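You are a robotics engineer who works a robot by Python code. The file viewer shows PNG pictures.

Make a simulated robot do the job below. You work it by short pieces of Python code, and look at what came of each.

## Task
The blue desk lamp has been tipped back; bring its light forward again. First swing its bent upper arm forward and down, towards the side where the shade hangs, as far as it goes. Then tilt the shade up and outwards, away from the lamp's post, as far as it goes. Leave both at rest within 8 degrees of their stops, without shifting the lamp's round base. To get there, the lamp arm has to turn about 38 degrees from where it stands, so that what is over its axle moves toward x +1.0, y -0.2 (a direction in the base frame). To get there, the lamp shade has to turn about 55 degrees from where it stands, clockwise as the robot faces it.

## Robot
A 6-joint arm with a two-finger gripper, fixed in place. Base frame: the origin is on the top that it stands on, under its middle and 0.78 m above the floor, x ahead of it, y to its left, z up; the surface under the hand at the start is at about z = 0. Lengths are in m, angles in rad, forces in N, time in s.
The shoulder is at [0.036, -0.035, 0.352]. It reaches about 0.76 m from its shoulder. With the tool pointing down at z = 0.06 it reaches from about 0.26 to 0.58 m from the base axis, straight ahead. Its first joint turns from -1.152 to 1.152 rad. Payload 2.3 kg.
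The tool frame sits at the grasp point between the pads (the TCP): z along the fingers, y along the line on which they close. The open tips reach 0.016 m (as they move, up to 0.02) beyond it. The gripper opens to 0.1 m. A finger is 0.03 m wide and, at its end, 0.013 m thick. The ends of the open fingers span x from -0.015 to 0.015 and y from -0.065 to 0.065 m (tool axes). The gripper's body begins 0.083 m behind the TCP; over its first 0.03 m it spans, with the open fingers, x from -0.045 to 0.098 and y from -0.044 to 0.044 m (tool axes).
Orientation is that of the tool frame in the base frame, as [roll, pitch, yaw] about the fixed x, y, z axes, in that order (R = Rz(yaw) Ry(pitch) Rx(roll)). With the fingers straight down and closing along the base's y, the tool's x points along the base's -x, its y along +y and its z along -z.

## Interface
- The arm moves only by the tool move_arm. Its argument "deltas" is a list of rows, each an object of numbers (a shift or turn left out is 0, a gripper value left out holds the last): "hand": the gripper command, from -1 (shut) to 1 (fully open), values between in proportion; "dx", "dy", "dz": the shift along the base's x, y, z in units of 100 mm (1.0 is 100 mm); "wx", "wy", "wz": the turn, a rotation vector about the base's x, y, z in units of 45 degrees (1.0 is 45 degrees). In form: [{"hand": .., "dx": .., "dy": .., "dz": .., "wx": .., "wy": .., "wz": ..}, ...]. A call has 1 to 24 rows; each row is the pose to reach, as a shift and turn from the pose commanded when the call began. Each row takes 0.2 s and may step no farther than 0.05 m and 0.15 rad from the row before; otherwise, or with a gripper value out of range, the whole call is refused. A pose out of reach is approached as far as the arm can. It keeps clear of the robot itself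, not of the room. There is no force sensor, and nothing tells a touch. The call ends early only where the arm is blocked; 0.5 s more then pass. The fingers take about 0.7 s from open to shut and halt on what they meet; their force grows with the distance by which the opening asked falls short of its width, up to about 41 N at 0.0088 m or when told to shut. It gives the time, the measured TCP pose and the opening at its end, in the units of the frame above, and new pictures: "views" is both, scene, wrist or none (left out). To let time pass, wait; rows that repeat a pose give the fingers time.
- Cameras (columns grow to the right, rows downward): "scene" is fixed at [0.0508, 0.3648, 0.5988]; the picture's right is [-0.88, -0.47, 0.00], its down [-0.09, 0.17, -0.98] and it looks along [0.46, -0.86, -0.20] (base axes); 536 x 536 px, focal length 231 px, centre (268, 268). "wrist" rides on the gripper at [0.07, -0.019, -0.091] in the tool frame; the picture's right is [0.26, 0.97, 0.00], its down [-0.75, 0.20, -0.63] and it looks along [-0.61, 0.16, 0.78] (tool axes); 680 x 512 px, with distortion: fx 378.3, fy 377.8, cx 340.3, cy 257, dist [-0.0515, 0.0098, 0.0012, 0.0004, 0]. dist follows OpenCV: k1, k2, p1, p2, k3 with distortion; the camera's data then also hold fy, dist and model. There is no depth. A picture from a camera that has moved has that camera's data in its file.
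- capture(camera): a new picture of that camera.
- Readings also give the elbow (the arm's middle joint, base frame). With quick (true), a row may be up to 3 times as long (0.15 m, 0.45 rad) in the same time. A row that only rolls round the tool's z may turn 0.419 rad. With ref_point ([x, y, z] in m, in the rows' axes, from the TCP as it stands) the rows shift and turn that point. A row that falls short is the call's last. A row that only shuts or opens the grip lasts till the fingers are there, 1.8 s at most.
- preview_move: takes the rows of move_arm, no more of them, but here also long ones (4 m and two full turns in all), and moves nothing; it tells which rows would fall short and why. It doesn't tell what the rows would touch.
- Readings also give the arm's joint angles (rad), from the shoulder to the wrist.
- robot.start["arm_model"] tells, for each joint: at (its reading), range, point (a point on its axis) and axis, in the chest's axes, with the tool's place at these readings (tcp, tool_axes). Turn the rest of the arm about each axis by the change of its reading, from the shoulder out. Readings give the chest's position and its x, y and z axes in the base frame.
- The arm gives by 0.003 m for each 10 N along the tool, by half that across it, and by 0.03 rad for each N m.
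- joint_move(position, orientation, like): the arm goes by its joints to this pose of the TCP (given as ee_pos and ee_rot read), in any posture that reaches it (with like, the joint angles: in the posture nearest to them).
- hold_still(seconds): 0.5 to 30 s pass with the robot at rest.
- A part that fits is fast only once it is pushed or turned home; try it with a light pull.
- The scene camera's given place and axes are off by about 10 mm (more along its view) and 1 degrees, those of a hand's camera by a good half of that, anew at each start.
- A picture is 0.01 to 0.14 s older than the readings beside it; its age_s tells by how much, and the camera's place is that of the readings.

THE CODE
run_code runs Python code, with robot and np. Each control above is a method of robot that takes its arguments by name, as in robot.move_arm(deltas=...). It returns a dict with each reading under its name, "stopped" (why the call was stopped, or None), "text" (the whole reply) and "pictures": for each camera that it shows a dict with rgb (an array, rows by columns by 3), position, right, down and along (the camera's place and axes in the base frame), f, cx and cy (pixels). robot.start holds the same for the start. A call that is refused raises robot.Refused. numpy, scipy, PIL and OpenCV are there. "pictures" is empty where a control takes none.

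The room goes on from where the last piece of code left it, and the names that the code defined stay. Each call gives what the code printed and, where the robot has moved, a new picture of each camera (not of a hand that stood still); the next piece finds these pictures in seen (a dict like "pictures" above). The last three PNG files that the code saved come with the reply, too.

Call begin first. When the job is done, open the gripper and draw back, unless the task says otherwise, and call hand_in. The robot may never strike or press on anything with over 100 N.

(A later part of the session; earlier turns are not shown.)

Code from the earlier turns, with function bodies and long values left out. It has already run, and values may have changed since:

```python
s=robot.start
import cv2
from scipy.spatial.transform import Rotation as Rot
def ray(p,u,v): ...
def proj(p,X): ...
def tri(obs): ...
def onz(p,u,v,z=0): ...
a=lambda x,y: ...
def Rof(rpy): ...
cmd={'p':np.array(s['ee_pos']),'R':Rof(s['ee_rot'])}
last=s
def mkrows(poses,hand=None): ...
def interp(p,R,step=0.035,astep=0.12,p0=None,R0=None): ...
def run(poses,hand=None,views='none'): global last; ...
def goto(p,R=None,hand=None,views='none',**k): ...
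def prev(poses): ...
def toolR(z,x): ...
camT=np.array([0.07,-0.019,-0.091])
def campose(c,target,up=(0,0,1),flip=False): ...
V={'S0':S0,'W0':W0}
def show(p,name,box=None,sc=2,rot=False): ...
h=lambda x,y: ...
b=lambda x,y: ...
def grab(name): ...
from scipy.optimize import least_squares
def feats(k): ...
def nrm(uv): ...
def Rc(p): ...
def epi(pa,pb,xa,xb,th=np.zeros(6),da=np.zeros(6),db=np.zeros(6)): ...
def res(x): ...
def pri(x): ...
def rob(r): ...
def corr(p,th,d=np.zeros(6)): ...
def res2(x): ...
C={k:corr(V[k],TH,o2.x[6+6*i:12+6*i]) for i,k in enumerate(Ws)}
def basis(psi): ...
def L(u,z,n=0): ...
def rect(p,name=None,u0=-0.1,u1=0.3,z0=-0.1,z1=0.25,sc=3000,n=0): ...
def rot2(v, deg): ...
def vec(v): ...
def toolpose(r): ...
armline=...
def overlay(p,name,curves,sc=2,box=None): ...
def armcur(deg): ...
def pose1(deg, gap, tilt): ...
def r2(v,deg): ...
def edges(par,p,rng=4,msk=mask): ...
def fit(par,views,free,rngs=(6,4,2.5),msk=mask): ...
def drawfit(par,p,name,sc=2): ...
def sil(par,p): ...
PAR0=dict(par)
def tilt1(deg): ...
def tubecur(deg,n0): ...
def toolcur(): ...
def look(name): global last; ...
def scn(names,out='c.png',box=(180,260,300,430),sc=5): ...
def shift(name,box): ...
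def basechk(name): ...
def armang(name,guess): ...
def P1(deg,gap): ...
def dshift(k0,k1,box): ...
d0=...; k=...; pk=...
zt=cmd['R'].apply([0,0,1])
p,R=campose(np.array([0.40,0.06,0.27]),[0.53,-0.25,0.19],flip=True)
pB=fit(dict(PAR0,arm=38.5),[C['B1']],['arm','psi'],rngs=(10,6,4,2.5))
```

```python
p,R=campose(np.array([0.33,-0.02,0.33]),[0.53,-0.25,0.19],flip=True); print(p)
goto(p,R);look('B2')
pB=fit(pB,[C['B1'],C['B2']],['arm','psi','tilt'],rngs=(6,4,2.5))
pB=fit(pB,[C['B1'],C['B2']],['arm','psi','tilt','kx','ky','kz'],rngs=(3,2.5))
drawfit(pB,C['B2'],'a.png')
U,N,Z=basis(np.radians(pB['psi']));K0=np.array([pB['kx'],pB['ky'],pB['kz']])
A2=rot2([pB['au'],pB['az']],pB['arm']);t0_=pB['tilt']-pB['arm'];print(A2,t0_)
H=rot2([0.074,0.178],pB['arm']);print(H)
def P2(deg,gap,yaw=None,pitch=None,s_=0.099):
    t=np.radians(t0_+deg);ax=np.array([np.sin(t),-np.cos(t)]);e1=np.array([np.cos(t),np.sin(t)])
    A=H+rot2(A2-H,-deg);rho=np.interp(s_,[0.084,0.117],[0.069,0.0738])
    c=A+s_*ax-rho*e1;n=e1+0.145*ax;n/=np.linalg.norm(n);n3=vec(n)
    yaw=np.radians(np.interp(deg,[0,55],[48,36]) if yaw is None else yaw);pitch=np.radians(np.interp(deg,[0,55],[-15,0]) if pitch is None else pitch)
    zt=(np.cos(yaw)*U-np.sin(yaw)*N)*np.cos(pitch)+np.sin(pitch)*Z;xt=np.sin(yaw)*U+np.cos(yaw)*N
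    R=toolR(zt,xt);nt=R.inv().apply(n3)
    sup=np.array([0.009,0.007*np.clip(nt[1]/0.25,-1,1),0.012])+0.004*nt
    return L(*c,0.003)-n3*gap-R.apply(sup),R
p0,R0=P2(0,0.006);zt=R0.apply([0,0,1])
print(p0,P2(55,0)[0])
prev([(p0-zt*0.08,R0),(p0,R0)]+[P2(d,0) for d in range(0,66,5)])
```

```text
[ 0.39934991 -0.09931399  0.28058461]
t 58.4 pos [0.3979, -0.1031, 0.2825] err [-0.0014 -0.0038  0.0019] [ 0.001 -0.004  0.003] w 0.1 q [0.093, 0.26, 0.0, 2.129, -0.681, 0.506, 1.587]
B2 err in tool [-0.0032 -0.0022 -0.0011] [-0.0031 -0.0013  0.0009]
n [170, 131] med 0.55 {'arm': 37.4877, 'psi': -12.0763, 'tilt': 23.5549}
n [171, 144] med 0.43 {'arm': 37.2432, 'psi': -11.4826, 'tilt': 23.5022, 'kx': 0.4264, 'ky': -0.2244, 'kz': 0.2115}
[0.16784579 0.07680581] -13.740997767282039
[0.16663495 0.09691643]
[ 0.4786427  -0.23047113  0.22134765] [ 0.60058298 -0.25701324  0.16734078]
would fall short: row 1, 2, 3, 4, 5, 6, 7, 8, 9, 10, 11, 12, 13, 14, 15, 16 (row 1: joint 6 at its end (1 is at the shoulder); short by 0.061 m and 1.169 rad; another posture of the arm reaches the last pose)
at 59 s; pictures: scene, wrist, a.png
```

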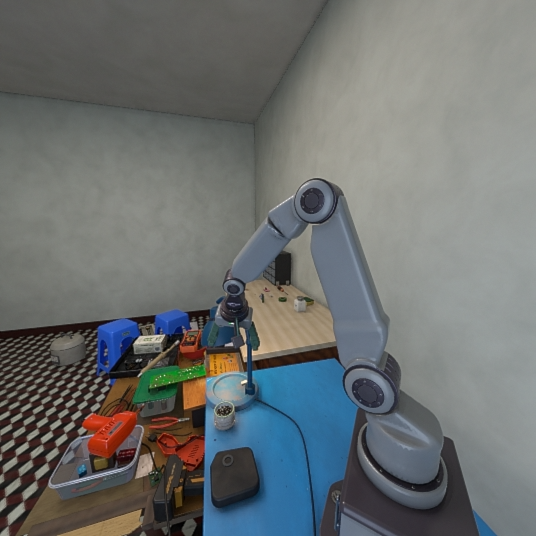

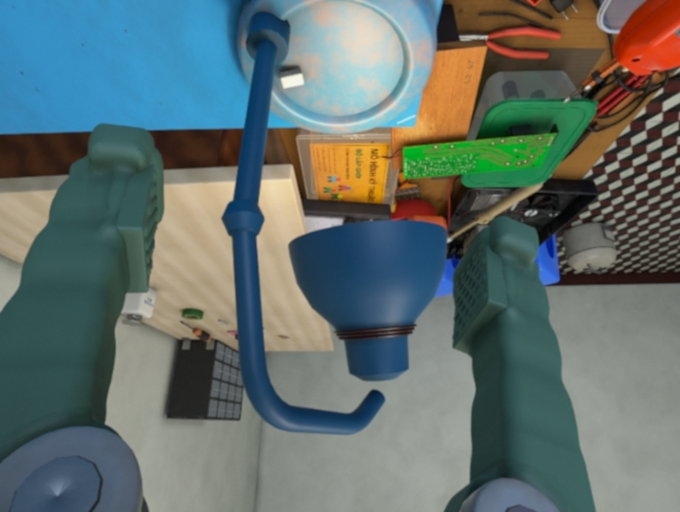

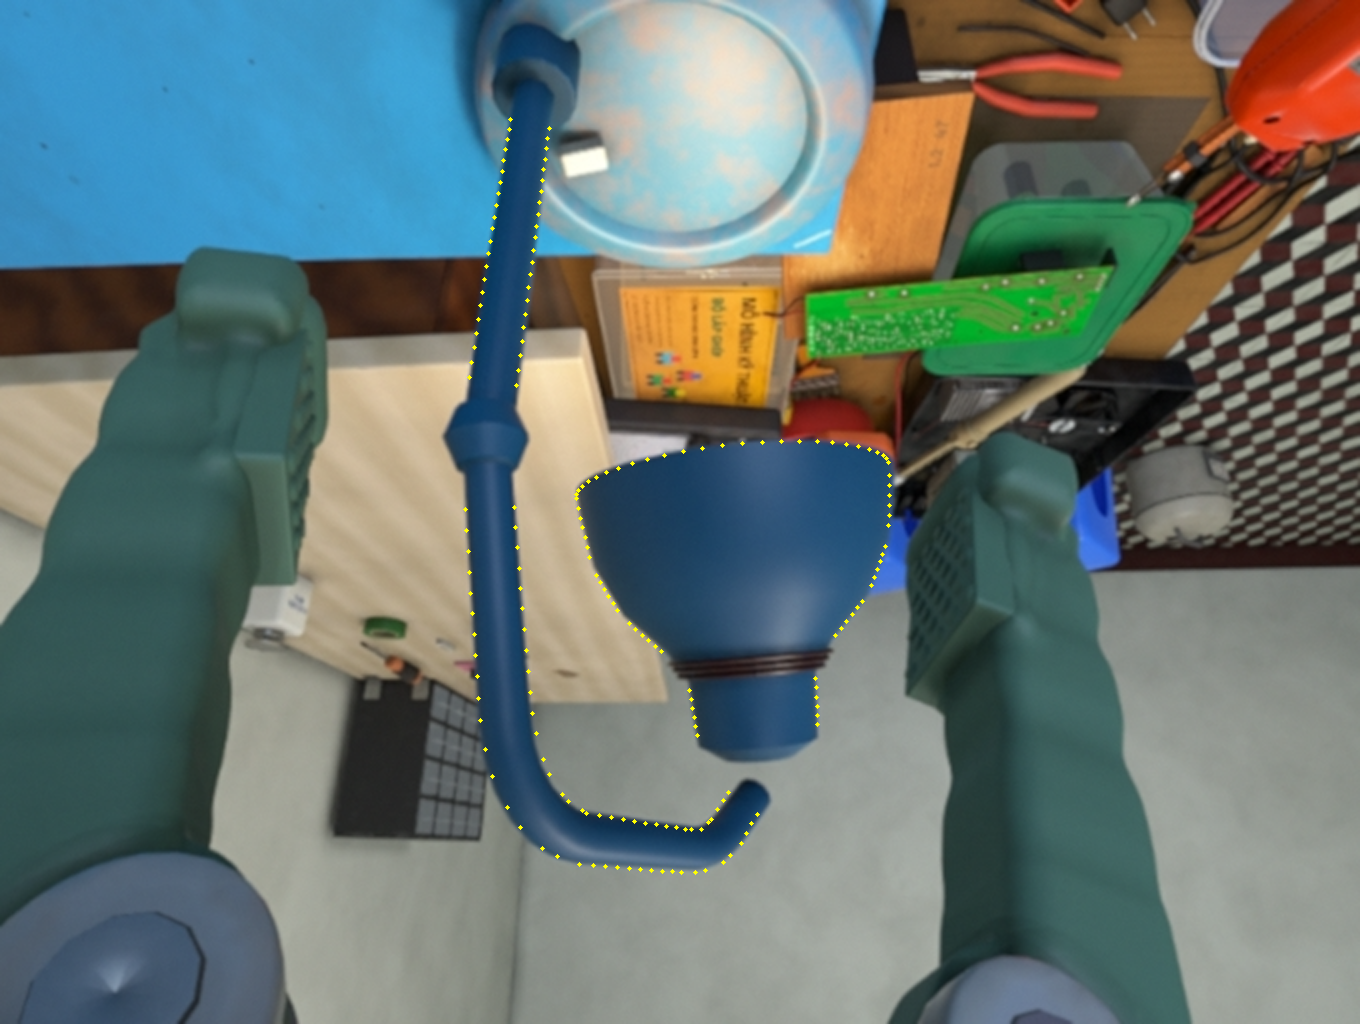

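```python
am=s['arm_model'];JI=[0,1,3,4,5,6];chest=np.array(s['chest position'])
at=np.array(am['at']);pts=np.array(am['point']);axs=np.array(am['axis']);rng_=np.array(am['range'])
def fk(q6,full=False):
    R=np.eye(3);t=np.zeros(3);ps=[]
    for q,j in zip(q6,JI):
        ps.append(R@pts[j]+t+chest)
        Rj=Rot.from_rotvec(axs[j]/np.linalg.norm(axs[j])*(q-at[j])).as_matrix()
        t=t+R@(pts[j]-Rj@pts[j]);R=R@Rj
    p=R@np.array(am['tcp'])+t+chest;Rt=Rot.from_matrix(R@np.array(am['tool_axes']).T)
    return (p,Rt,ps) if full else (p,Rt)
def ik(p,R,q0):
    def f(q):
        a_,b_=fk(q);return np.r_[a_-p,(b_*R.inv()).as_rotvec()*0.2]
    o=least_squares(f,np.clip(q0,rng_[JI,0]+1e-3,rng_[JI,1]-1e-3),bounds=(rng_[JI,0],rng_[JI,1]));return o.x,np.linalg.norm(o.fun)
qn=np.array(last['joint angles'])[JI];print(fk(qn)[0],last['ee_pos'])
np.set_printoptions(suppress=True,linewidth=150)
for seed in ([0,0.6,2,-1.6,0.9,2.5],[0,0.6,2,1.5,-0.9,0]):
    q=np.array(seed,float)
    for p,R in [(p0-zt*0.08,R0),(p0,R0)]+[P2(d,0) for d in range(10,66,10)]:
        q,e=ik(p,R,q);print(q.round(2),round(e,4),[x.round(2) for x in fk(q,True)[2][2:5]])
    print()
```

```text
[ 0.39854273 -0.10139163  0.28172781] [0.3983, -0.1026, 0.2827]
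[ 0.16  0.5   1.82 -1.01  0.64  3.  ] 0.1475 [array([ 0.21, -0.03,  0.6 ]), array([ 0.29, -0.05,  0.57]), array([ 0.41, -0.07,  0.45])]
[ 0.26  0.73  1.55 -1.07  0.62  3.  ] 0.1351 [array([ 0.26, -0.07,  0.55]), array([ 0.33, -0.09,  0.52]), array([ 0.45, -0.12,  0.42])]
[ 0.25  0.88  1.39 -1.1   0.66  3.  ] 0.1413 [array([ 0.29, -0.07,  0.52]), array([ 0.36, -0.09,  0.49]), array([ 0.48, -0.12,  0.39])]
[ 0.22  1.02  1.2  -1.14  0.71  3.  ] 0.1455 [array([ 0.31, -0.07,  0.48]), array([ 0.39, -0.09,  0.46]), array([ 0.51, -0.12,  0.36])]
[ 0.1   1.78  0.03 -1.35  1.18  3.  ] 0.1257 [array([ 0.33, -0.03,  0.26]), array([ 0.42, -0.04,  0.27]), array([ 0.57, -0.06,  0.23])]
[ 0.12  1.79  0.03 -1.38  1.07  3.  ] 0.1183 [array([ 0.33, -0.04,  0.26]), array([ 0.41, -0.05,  0.27]), array([ 0.57, -0.07,  0.23])]
[ 0.14  1.79  0.03 -1.4   0.96  3.  ] 0.1113 [array([ 0.33, -0.05,  0.26]), array([ 0.41, -0.06,  0.27]), array([ 0.57, -0.08,  0.23])]
[ 0.16  1.78  0.03 -1.41  0.86  3.  ] 0.101 [array([ 0.33, -0.05,  0.27]), array([ 0.41, -0.07,  0.27]), array([ 0.57, -0.09,  0.23])]

[-0.04  0.81  2.22  1.1  -1.26  1.48] 0.0 [array([0.28, 0.01, 0.54]), array([0.32, 0.01, 0.46]), array([0.34, 0.01, 0.3 ])]
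[ 0.14  0.93  2.01  0.95 -1.19  1.4 ] 0.0 [array([ 0.3 , -0.04,  0.51]), array([ 0.34, -0.05,  0.44]), array([ 0.37, -0.05,  0.28])]
[ 0.15  1.04  1.9   0.89 -1.23  1.41] 0.0 [array([ 0.32, -0.05,  0.48]), array([ 0.36, -0.05,  0.41]), array([ 0.39, -0.06,  0.24])]
[ 0.16  1.14  1.79  0.83 -1.26  1.42] 0.0 [array([ 0.33, -0.05,  0.45]), array([ 0.37, -0.06,  0.38]), array([ 0.4 , -0.07,  0.22])]
[ 0.18  1.23  1.67  0.78 -1.28  1.4 ] 0.0 [array([ 0.33, -0.06,  0.43]), array([ 0.38, -0.07,  0.36]), array([ 0.42, -0.07,  0.2 ])]
[ 0.19  1.3   1.55  0.73 -1.27  1.37] 0.0 [array([ 0.34, -0.07,  0.41]), array([ 0.38, -0.07,  0.34]), array([ 0.43, -0.08,  0.18])]
[ 0.21  1.36  1.41  0.68 -1.25  1.34] 0.0 [array([ 0.34, -0.07,  0.39]), array([ 0.39, -0.08,  0.33]), array([ 0.45, -0.09,  0.17])]
[ 0.22  1.4   1.28  0.67 -1.2   1.29] 0.0 [array([ 0.34, -0.07,  0.38]), array([ 0.4 , -0.09,  0.32]), array([ 0.47, -0.1 ,  0.17])]
at 59 s; pictures: none, as the robot has not moved
```

```python
pa_=np.array([0.42,0.05,0.32]);qa,e=ik(pa_,cmd['R'],qn);print(qa.round(2),e)
pb_=np.array([0.43,0.02,0.30]);qb,e=ik(pb_,R0,[0,0.8,2.2,1.1,-1.26,1.48]);print(qb.round(2),e)
for t in np.linspace(0,1,7):
    p,R,ps=fk(qa+(qb-qa)*t,True);print(p.round(3),(p+R.apply(camT)).round(3),ps[4].round(3))
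q=qb
for p,R in interp(p0-zt*0.08,R0,p0=pb_,R0=R0,step=0.05):
    q,e=ik(p,R,q);print(p.round(3),q.round(2),round(e,4))
```

```text
[-0.33  0.3   1.87 -0.57  0.87  1.79] 1.5650066470072812e-14
[-0.54  0.68  2.04  1.69 -1.34  1.14] 4.39914791889255e-11
[0.42 0.05 0.32] [0.351 0.129 0.369] [0.358 0.121 0.511]
[0.44  0.146 0.288] [0.363 0.199 0.357] [0.359 0.136 0.484]
[0.474 0.206 0.289] [0.391 0.247 0.359] [0.357 0.151 0.458]
[0.513 0.21  0.299] [0.428 0.261 0.36 ] [0.352 0.164 0.431]
[0.531 0.162 0.301] [0.46 0.24 0.35] [0.346 0.177 0.405]
[0.505 0.087 0.297] [0.469 0.193 0.329] [0.337 0.188 0.38 ]
[0.43 0.02 0.3 ] [0.443 0.136 0.305] [0.326 0.197 0.355]
[ 0.432 -0.026  0.286] [-0.43  0.69  2.13  1.56 -1.29  1.24] 0.0
[ 0.435 -0.072  0.271] [-0.31  0.72  2.19  1.41 -1.27  1.34] 0.0
[ 0.437 -0.118  0.257] [-0.18  0.76  2.22  1.26 -1.26  1.42] 0.0
[ 0.439 -0.164  0.242] [-0.04  0.81  2.22  1.1  -1.26  1.48] 0.0
at 59 s; pictures: none, as the robot has not moved
```

```python
goto(pa_,hand=-1)
like=[qb[0],qb[1],0,qb[2],qb[3],qb[4],qb[5]]
r=robot.joint_move(position=pb_.tolist(),orientation=R0.as_euler('xyz').tolist(),like=[float(x) for x in like]);print(r['text'])
cmd['p']=pb_.copy();cmd['R']=R0;last=r
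if not r['stopped'] and np.linalg.norm(np.array(r['ee_pos'])-pb_)<0.01:
    goto(p0-zt*0.09,R0,step=0.03);look('C0');basechk('C0')
    drawfit(pB,C['C0'],'a.png')
```

```text
t 60.5 pos [0.4198, 0.0478, 0.3231] err [-0.0002 -0.0022  0.0031] [ 0.001  0.006 -0.001] w 0.0 q [-0.319, 0.297, 0.0, 1.864, -0.559, 0.876, 1.775]
t: 65.5
ee_pos: [0.429, 0.0191, 0.3]
ee_rot: [1.831, 0.002, 0.531]
gripper_width: 0.0
joint angles: [-0.545, 0.682, 0.0, 2.039, 1.691, -1.339, 1.134]
elbow: [0.2193, 0.1314, 0.5678]
chest position: [0.0003, 0.0003, 0.3514]
chest axes: [[1.0, 0.0, 0.0], [0.0, 1.0, 0.0], [0.0, 0.0, 1.0]]
t 67.4 pos [0.4335, -0.1536, 0.2457] err [-0.001   0.002   0.0011] [-0.002  0.     0.   ] w 0.0 q [-0.07, 0.803, 0.0, 2.244, 1.133, -1.269, 1.482]
C0 err in tool [ 0.0002  0.0007 -0.0028] [-0.0019  0.0001  0.0004]
 base px shift ([0.08, 0.37], 0.898) post ([0.03, 0.22], 0.657) bg ([-0.03, 0.0], 0.997)
at 68 s; pictures: scene, wrist, a.png
```

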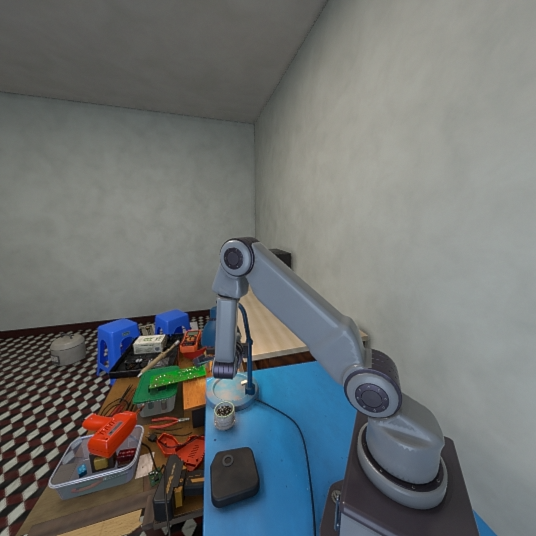

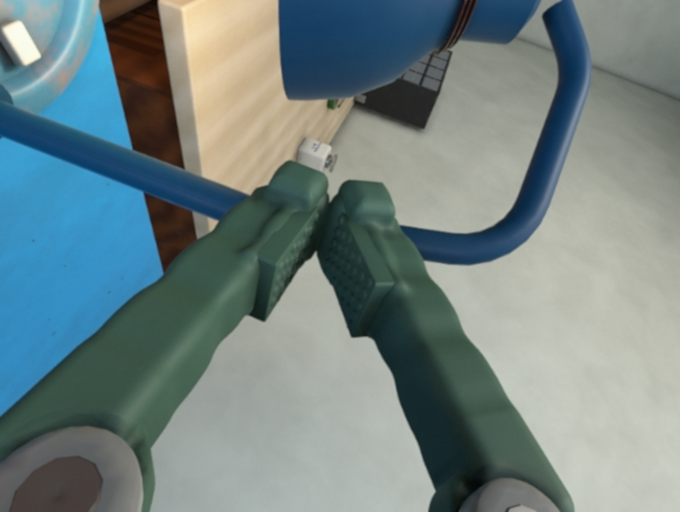

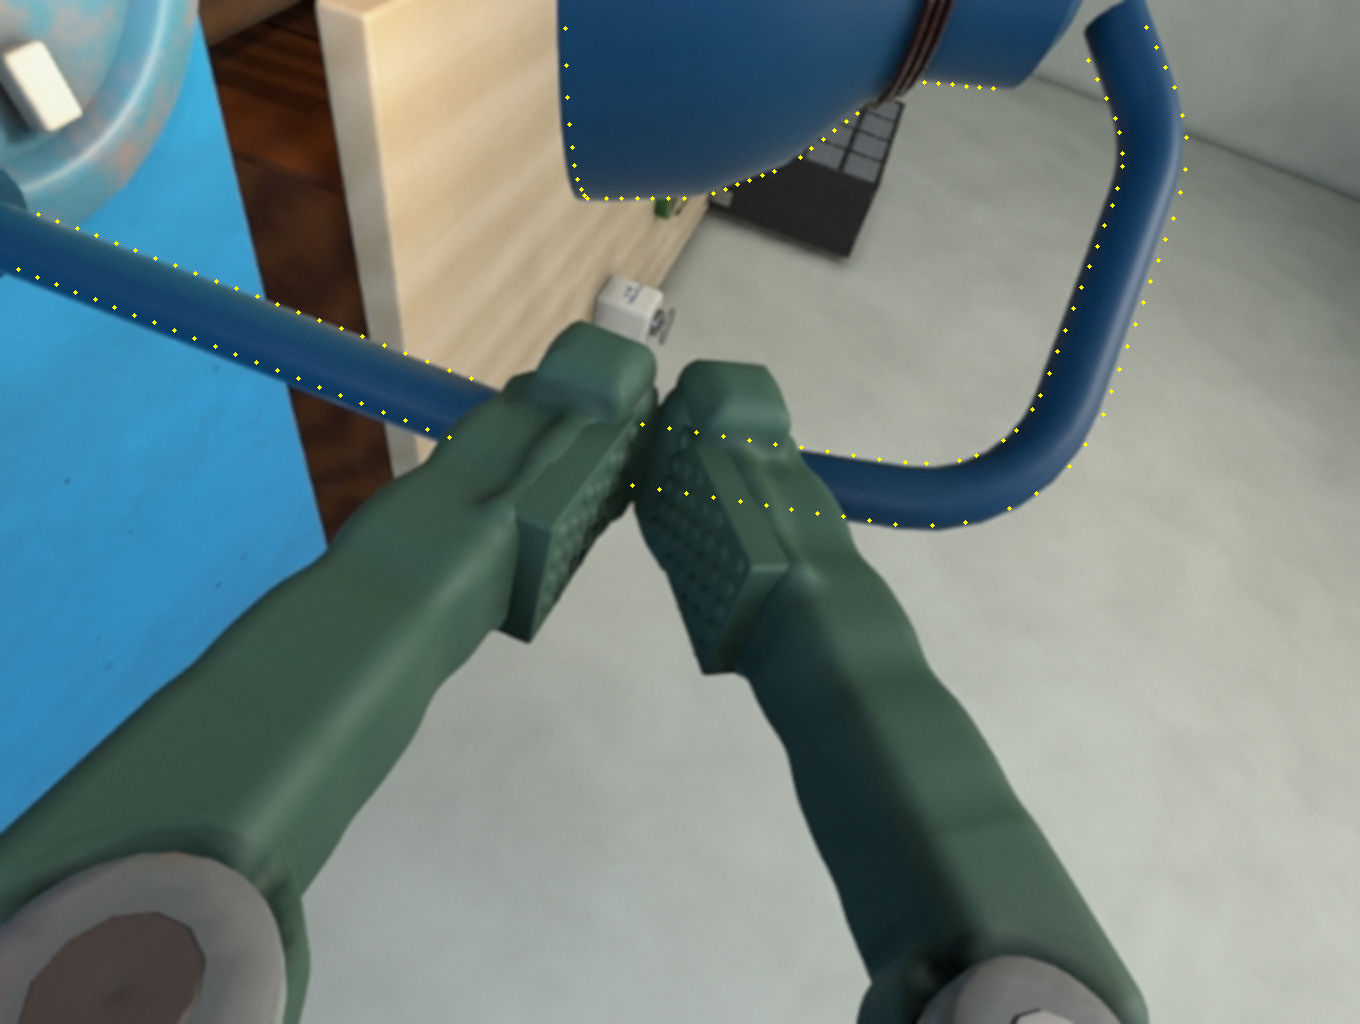

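```python
print('knuckle in tool at p0',R0.inv().apply(K0-p0).round(3),'arm',R0.inv().apply(L(*rot2(armline[1],37.4))-p0).round(3))
goto(p0-zt*0.03,R0,step=0.015);goto(p0,R0,step=0.008);look('C1')
drawfit(pB,C['C1'],'a.png')
```

```text
knuckle in tool at p0 [-0.042 -0.018 -0.028] arm [-0.034  0.029 -0.033]
t 69.2 pos [0.4643, -0.2055, 0.229] err [ 0.0004  0.     -0.0001] [-0.002  0.001 -0.002] w 0.0 q [0.077, 0.885, 0.0, 2.096, 1.005, -1.222, 1.428]
t 70.3 pos [0.4791, -0.23, 0.2215] err [0.0005 0.0005 0.0002] [-0.002  0.    -0.002] w 0.0 q [0.14, 0.929, 0.0, 2.011, 0.955, -1.189, 1.398]
C1 err in tool [ 0.0006  0.0003 -0.0004] [-0.0019  0.0001  0.0004]
at 71 s; pictures: scene, wrist, a.png
```

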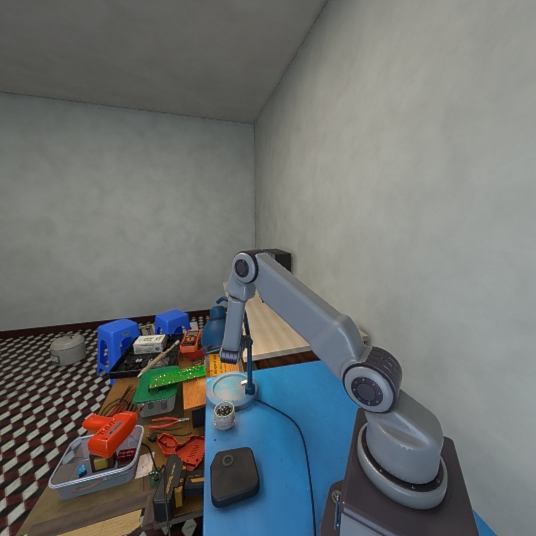

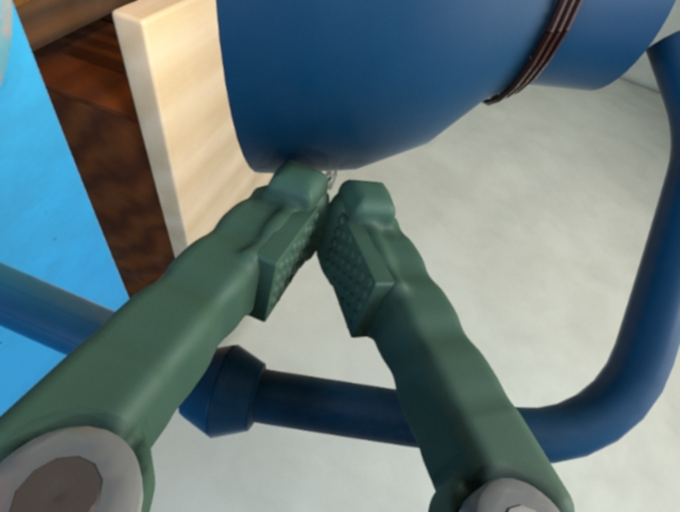

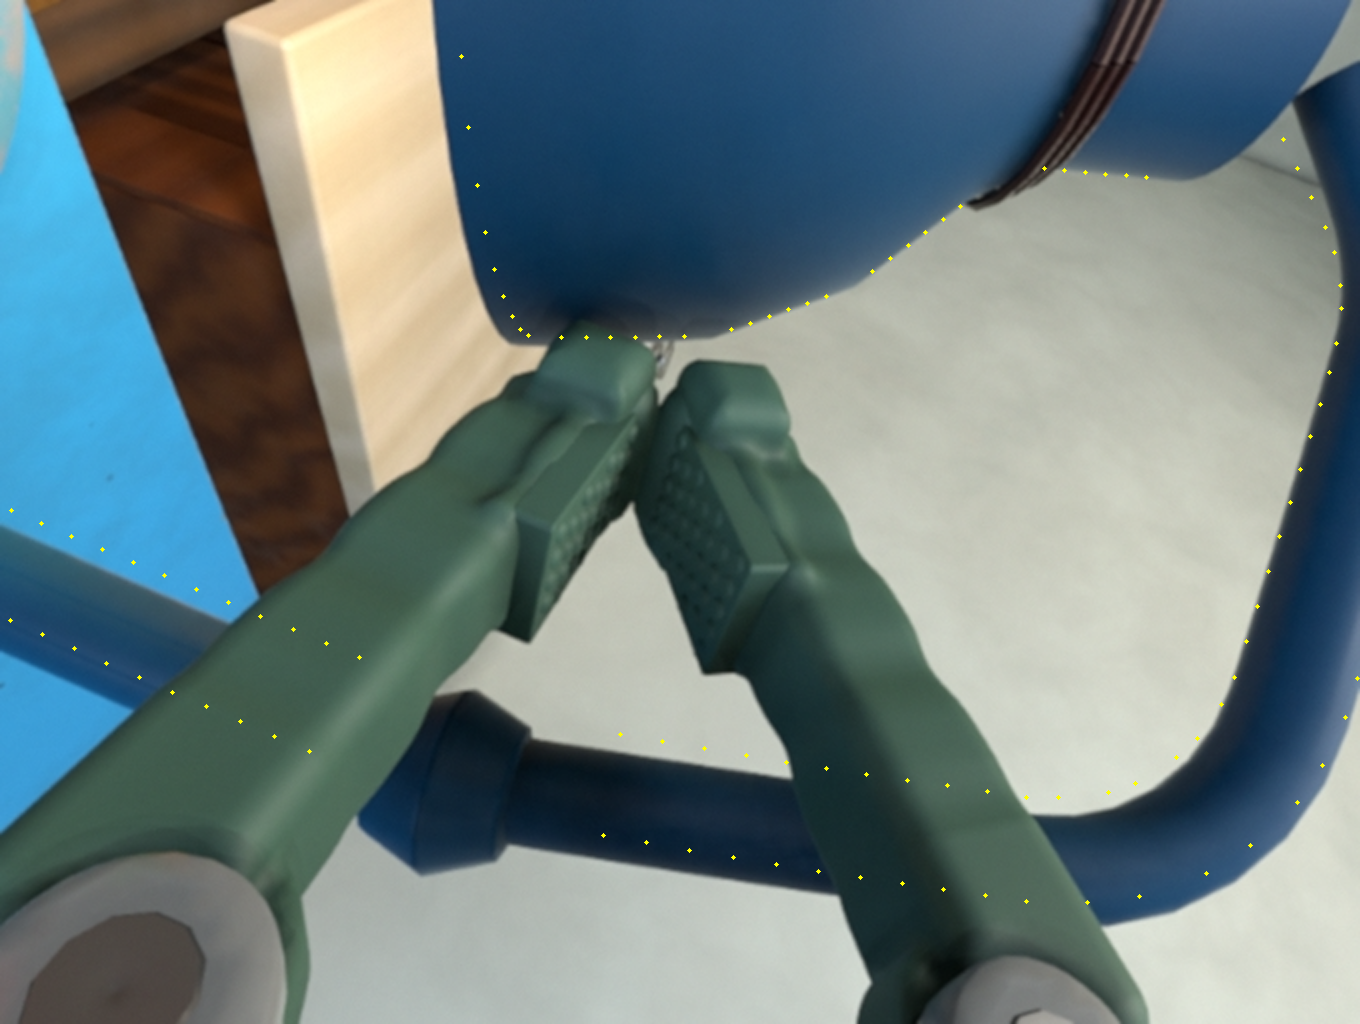

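```python
run([P2(0,g) for g in(0.004,0.002,0)]+[P2(d,0) for d in np.arange(1,6.1,1)]);look('C2');basechk('C2')
run([P2(d,0) for d in np.arange(7,12.1,1)]);look('C3');basechk('C3')
def shpar(deg,base=None):
    q=dict(pB if base is None else base);A=rot2(H+rot2(A2-H,-deg),-pB['arm']);q.update(au=A[0],az=A[1],tilt=pB['tilt']+deg);return q
drawfit(shpar(6),C['C2'],'a.png');drawfit(shpar(12),C['C3'],'b.png');scn(['SB0','SC1','SC3'])
```

```text
t 72.8 pos [0.4927, -0.2321, 0.2064] err [-0.0014  0.0012 -0.0007] [-0.003  0.003  0.004] w 0.0 q [0.147, 1.005, 0.0, 1.939, 0.913, -1.213, 1.407]
C2 err in tool [-0.0005 -0.0011 -0.0016] [-0.003   0.0028  0.0035]
 base px shift ([0.02, -0.13], 0.979) post ([0.05, 0.53], 0.85) bg ([-0.02, 0.01], 0.997)
t 74.9 pos [0.5046, -0.2362, 0.1966] err [-0.0005 -0.0008  0.0004] [-0.003  0.     0.003] w 0.0 q [0.157, 1.066, 0.0, 1.881, 0.874, -1.241, 1.417]
C3 err in tool [-0.0007  0.0003  0.0004] [-0.0032  0.0003  0.0027]
 base px shift ([-0.01, -0.16], 0.977) post ([0.26, 0.18], 0.948) bg ([-0.02, 0.01], 0.997)
at 75 s; pictures: scene, wrist, a.png, b.png, c.png
```

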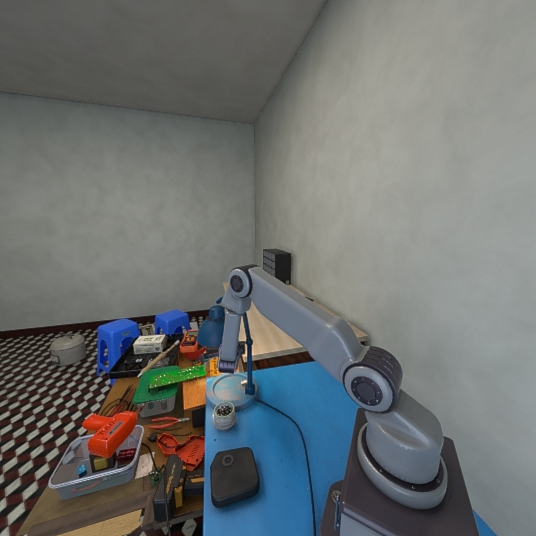

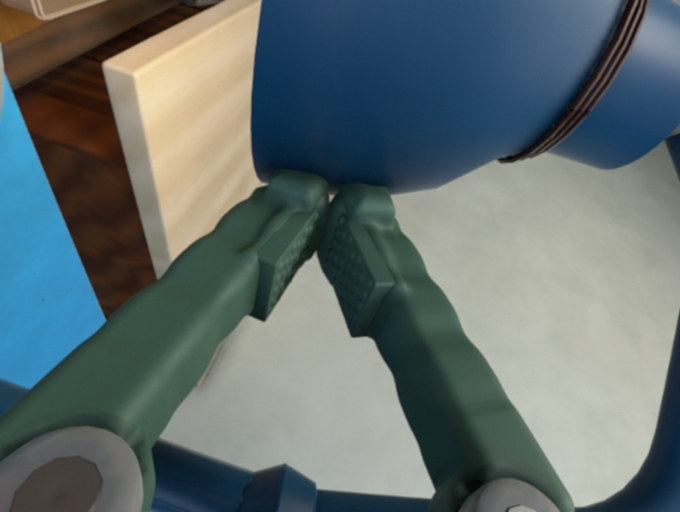

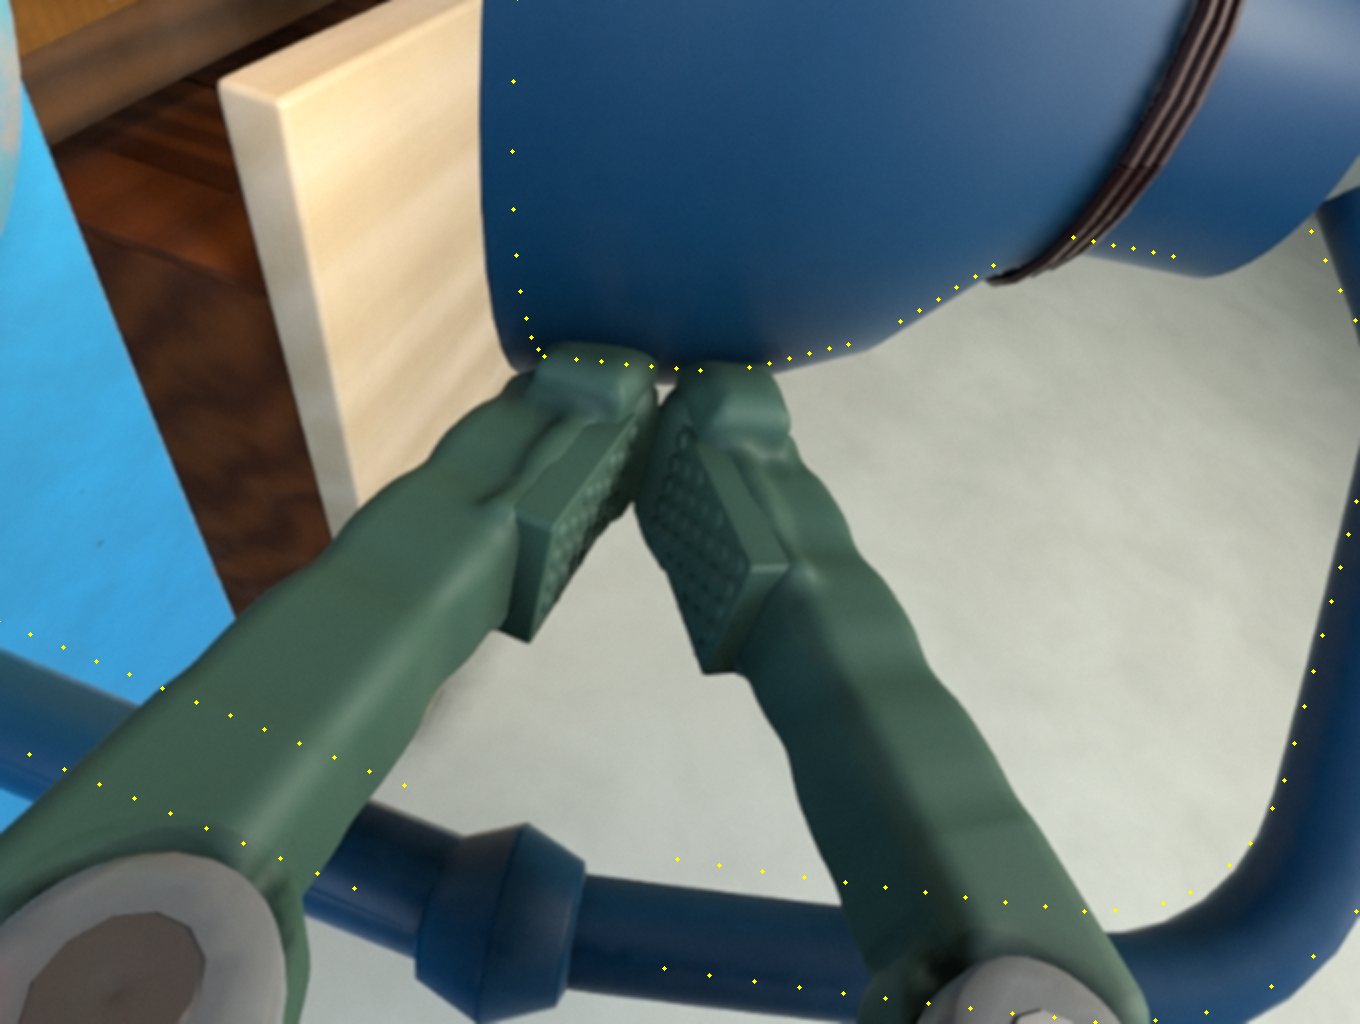

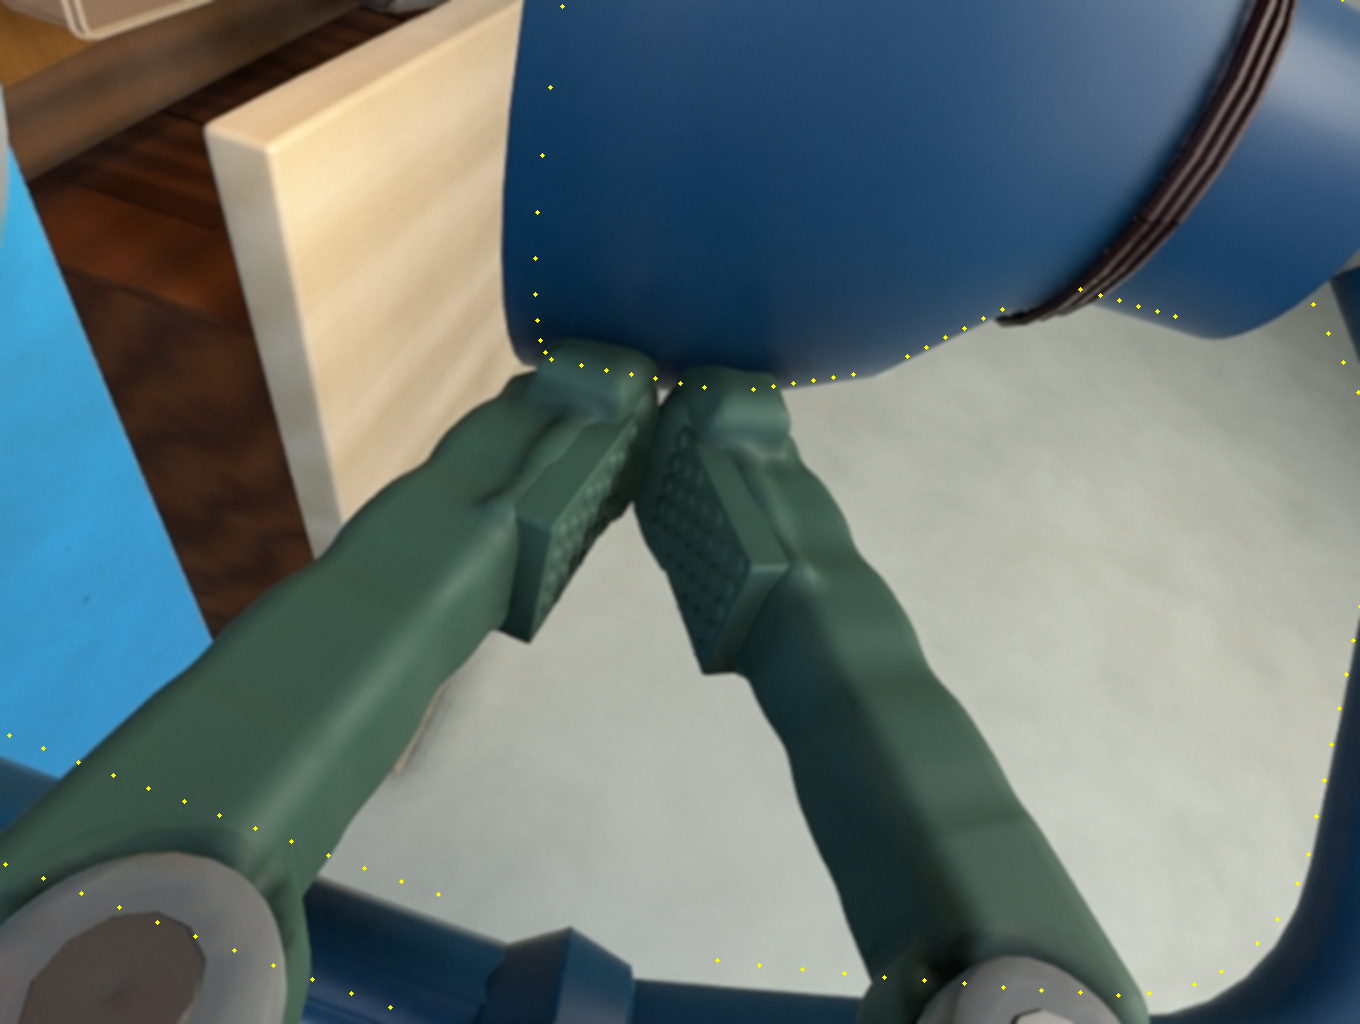

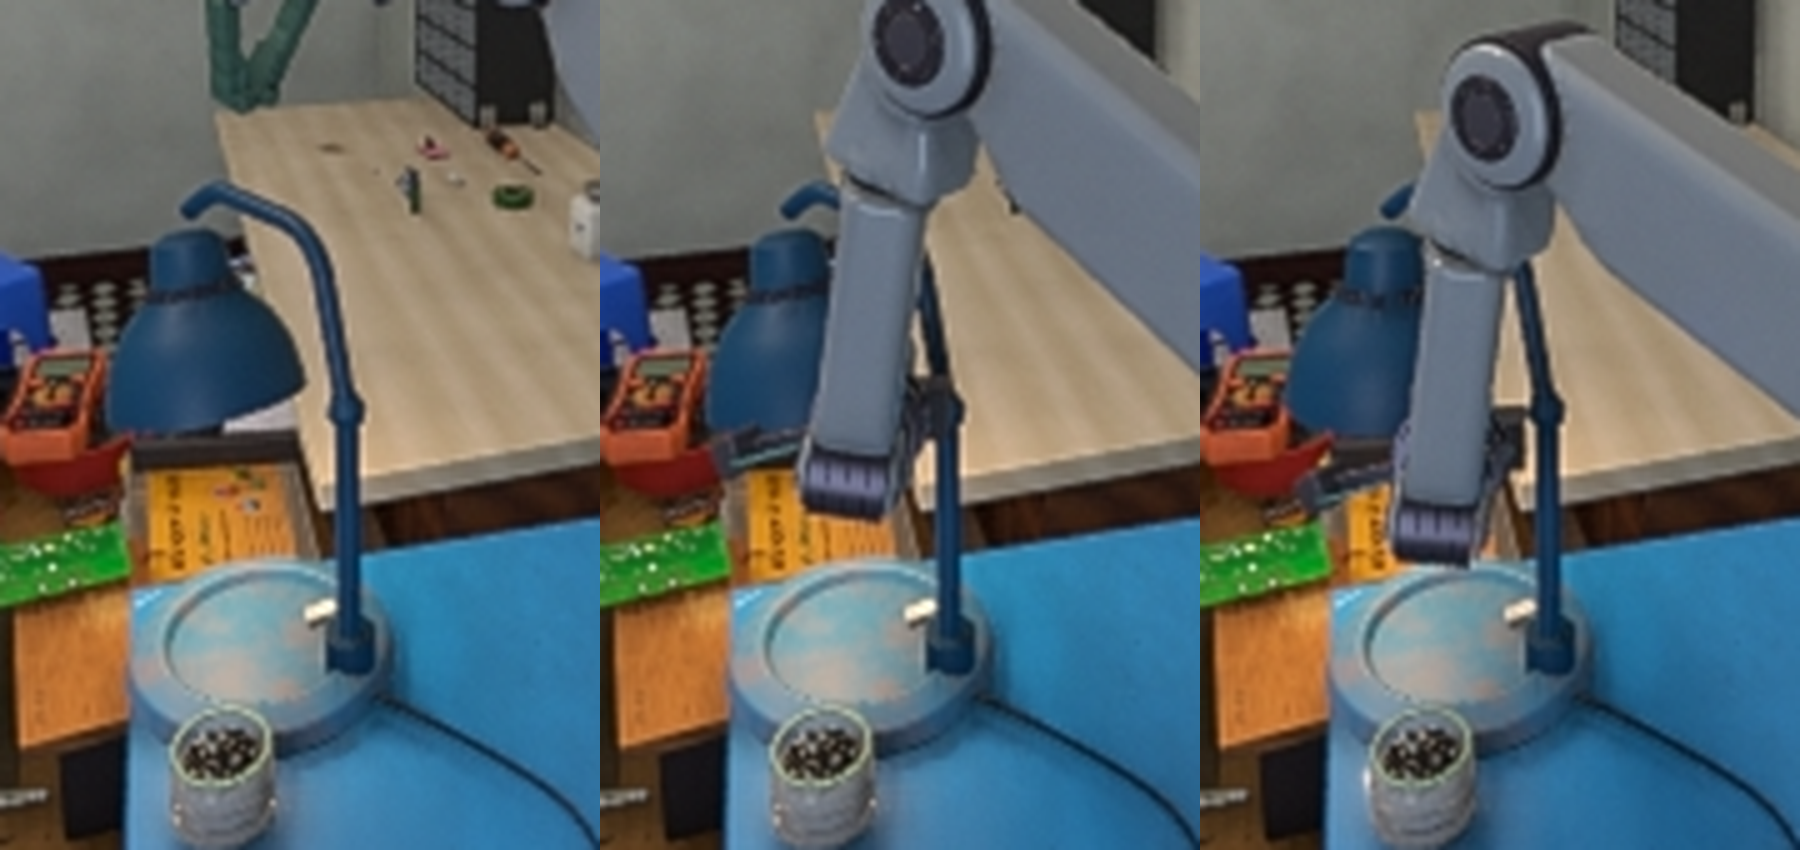

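```python
run([P2(d,0) for d in np.arange(13,24.1,1)]);look('C4');basechk('C4')
run([P2(d,0) for d in np.arange(25,36.1,1)]);look('C5');basechk('C5')
drawfit(shpar(24),C['C4'],'a.png');drawfit(shpar(36),C['C5'],'b.png');scn(['SB0','SC4','SC5'])
```

```text
t 78.2 pos [0.5281, -0.2389, 0.1784] err [-0.0014  0.0016  0.0003] [ 0.001  0.006 -0.004] w 0.0 q [0.166, 1.178, 0.0, 1.749, 0.822, -1.271, 1.408]
C4 err in tool [-0.0001 -0.0001 -0.002 ] [ 0.0014  0.006  -0.004 ]
 base px shift ([0.1, 0.26], 0.89) post ([0.04, 0.06], 0.991) bg ([-0.02, 0.01], 0.997)
t 81.6 pos [0.555, -0.2469, 0.1661] err [-0.0013 -0.0004 -0.0013] [-0.002  0.002  0.002] w 0.0 q [0.187, 1.276, 0.0, 1.602, 0.745, -1.286, 1.389]
C5 err in tool [-0.0012 -0.0015 -0.0003] [-0.002   0.0022  0.0023]
 base px shift ([0.06, 0.17], 0.868) post ([0.01, -0.01], 0.982) bg ([-0.02, -0.0], 0.996)
at 82 s; pictures: scene, wrist, a.png, b.png, c.png
```

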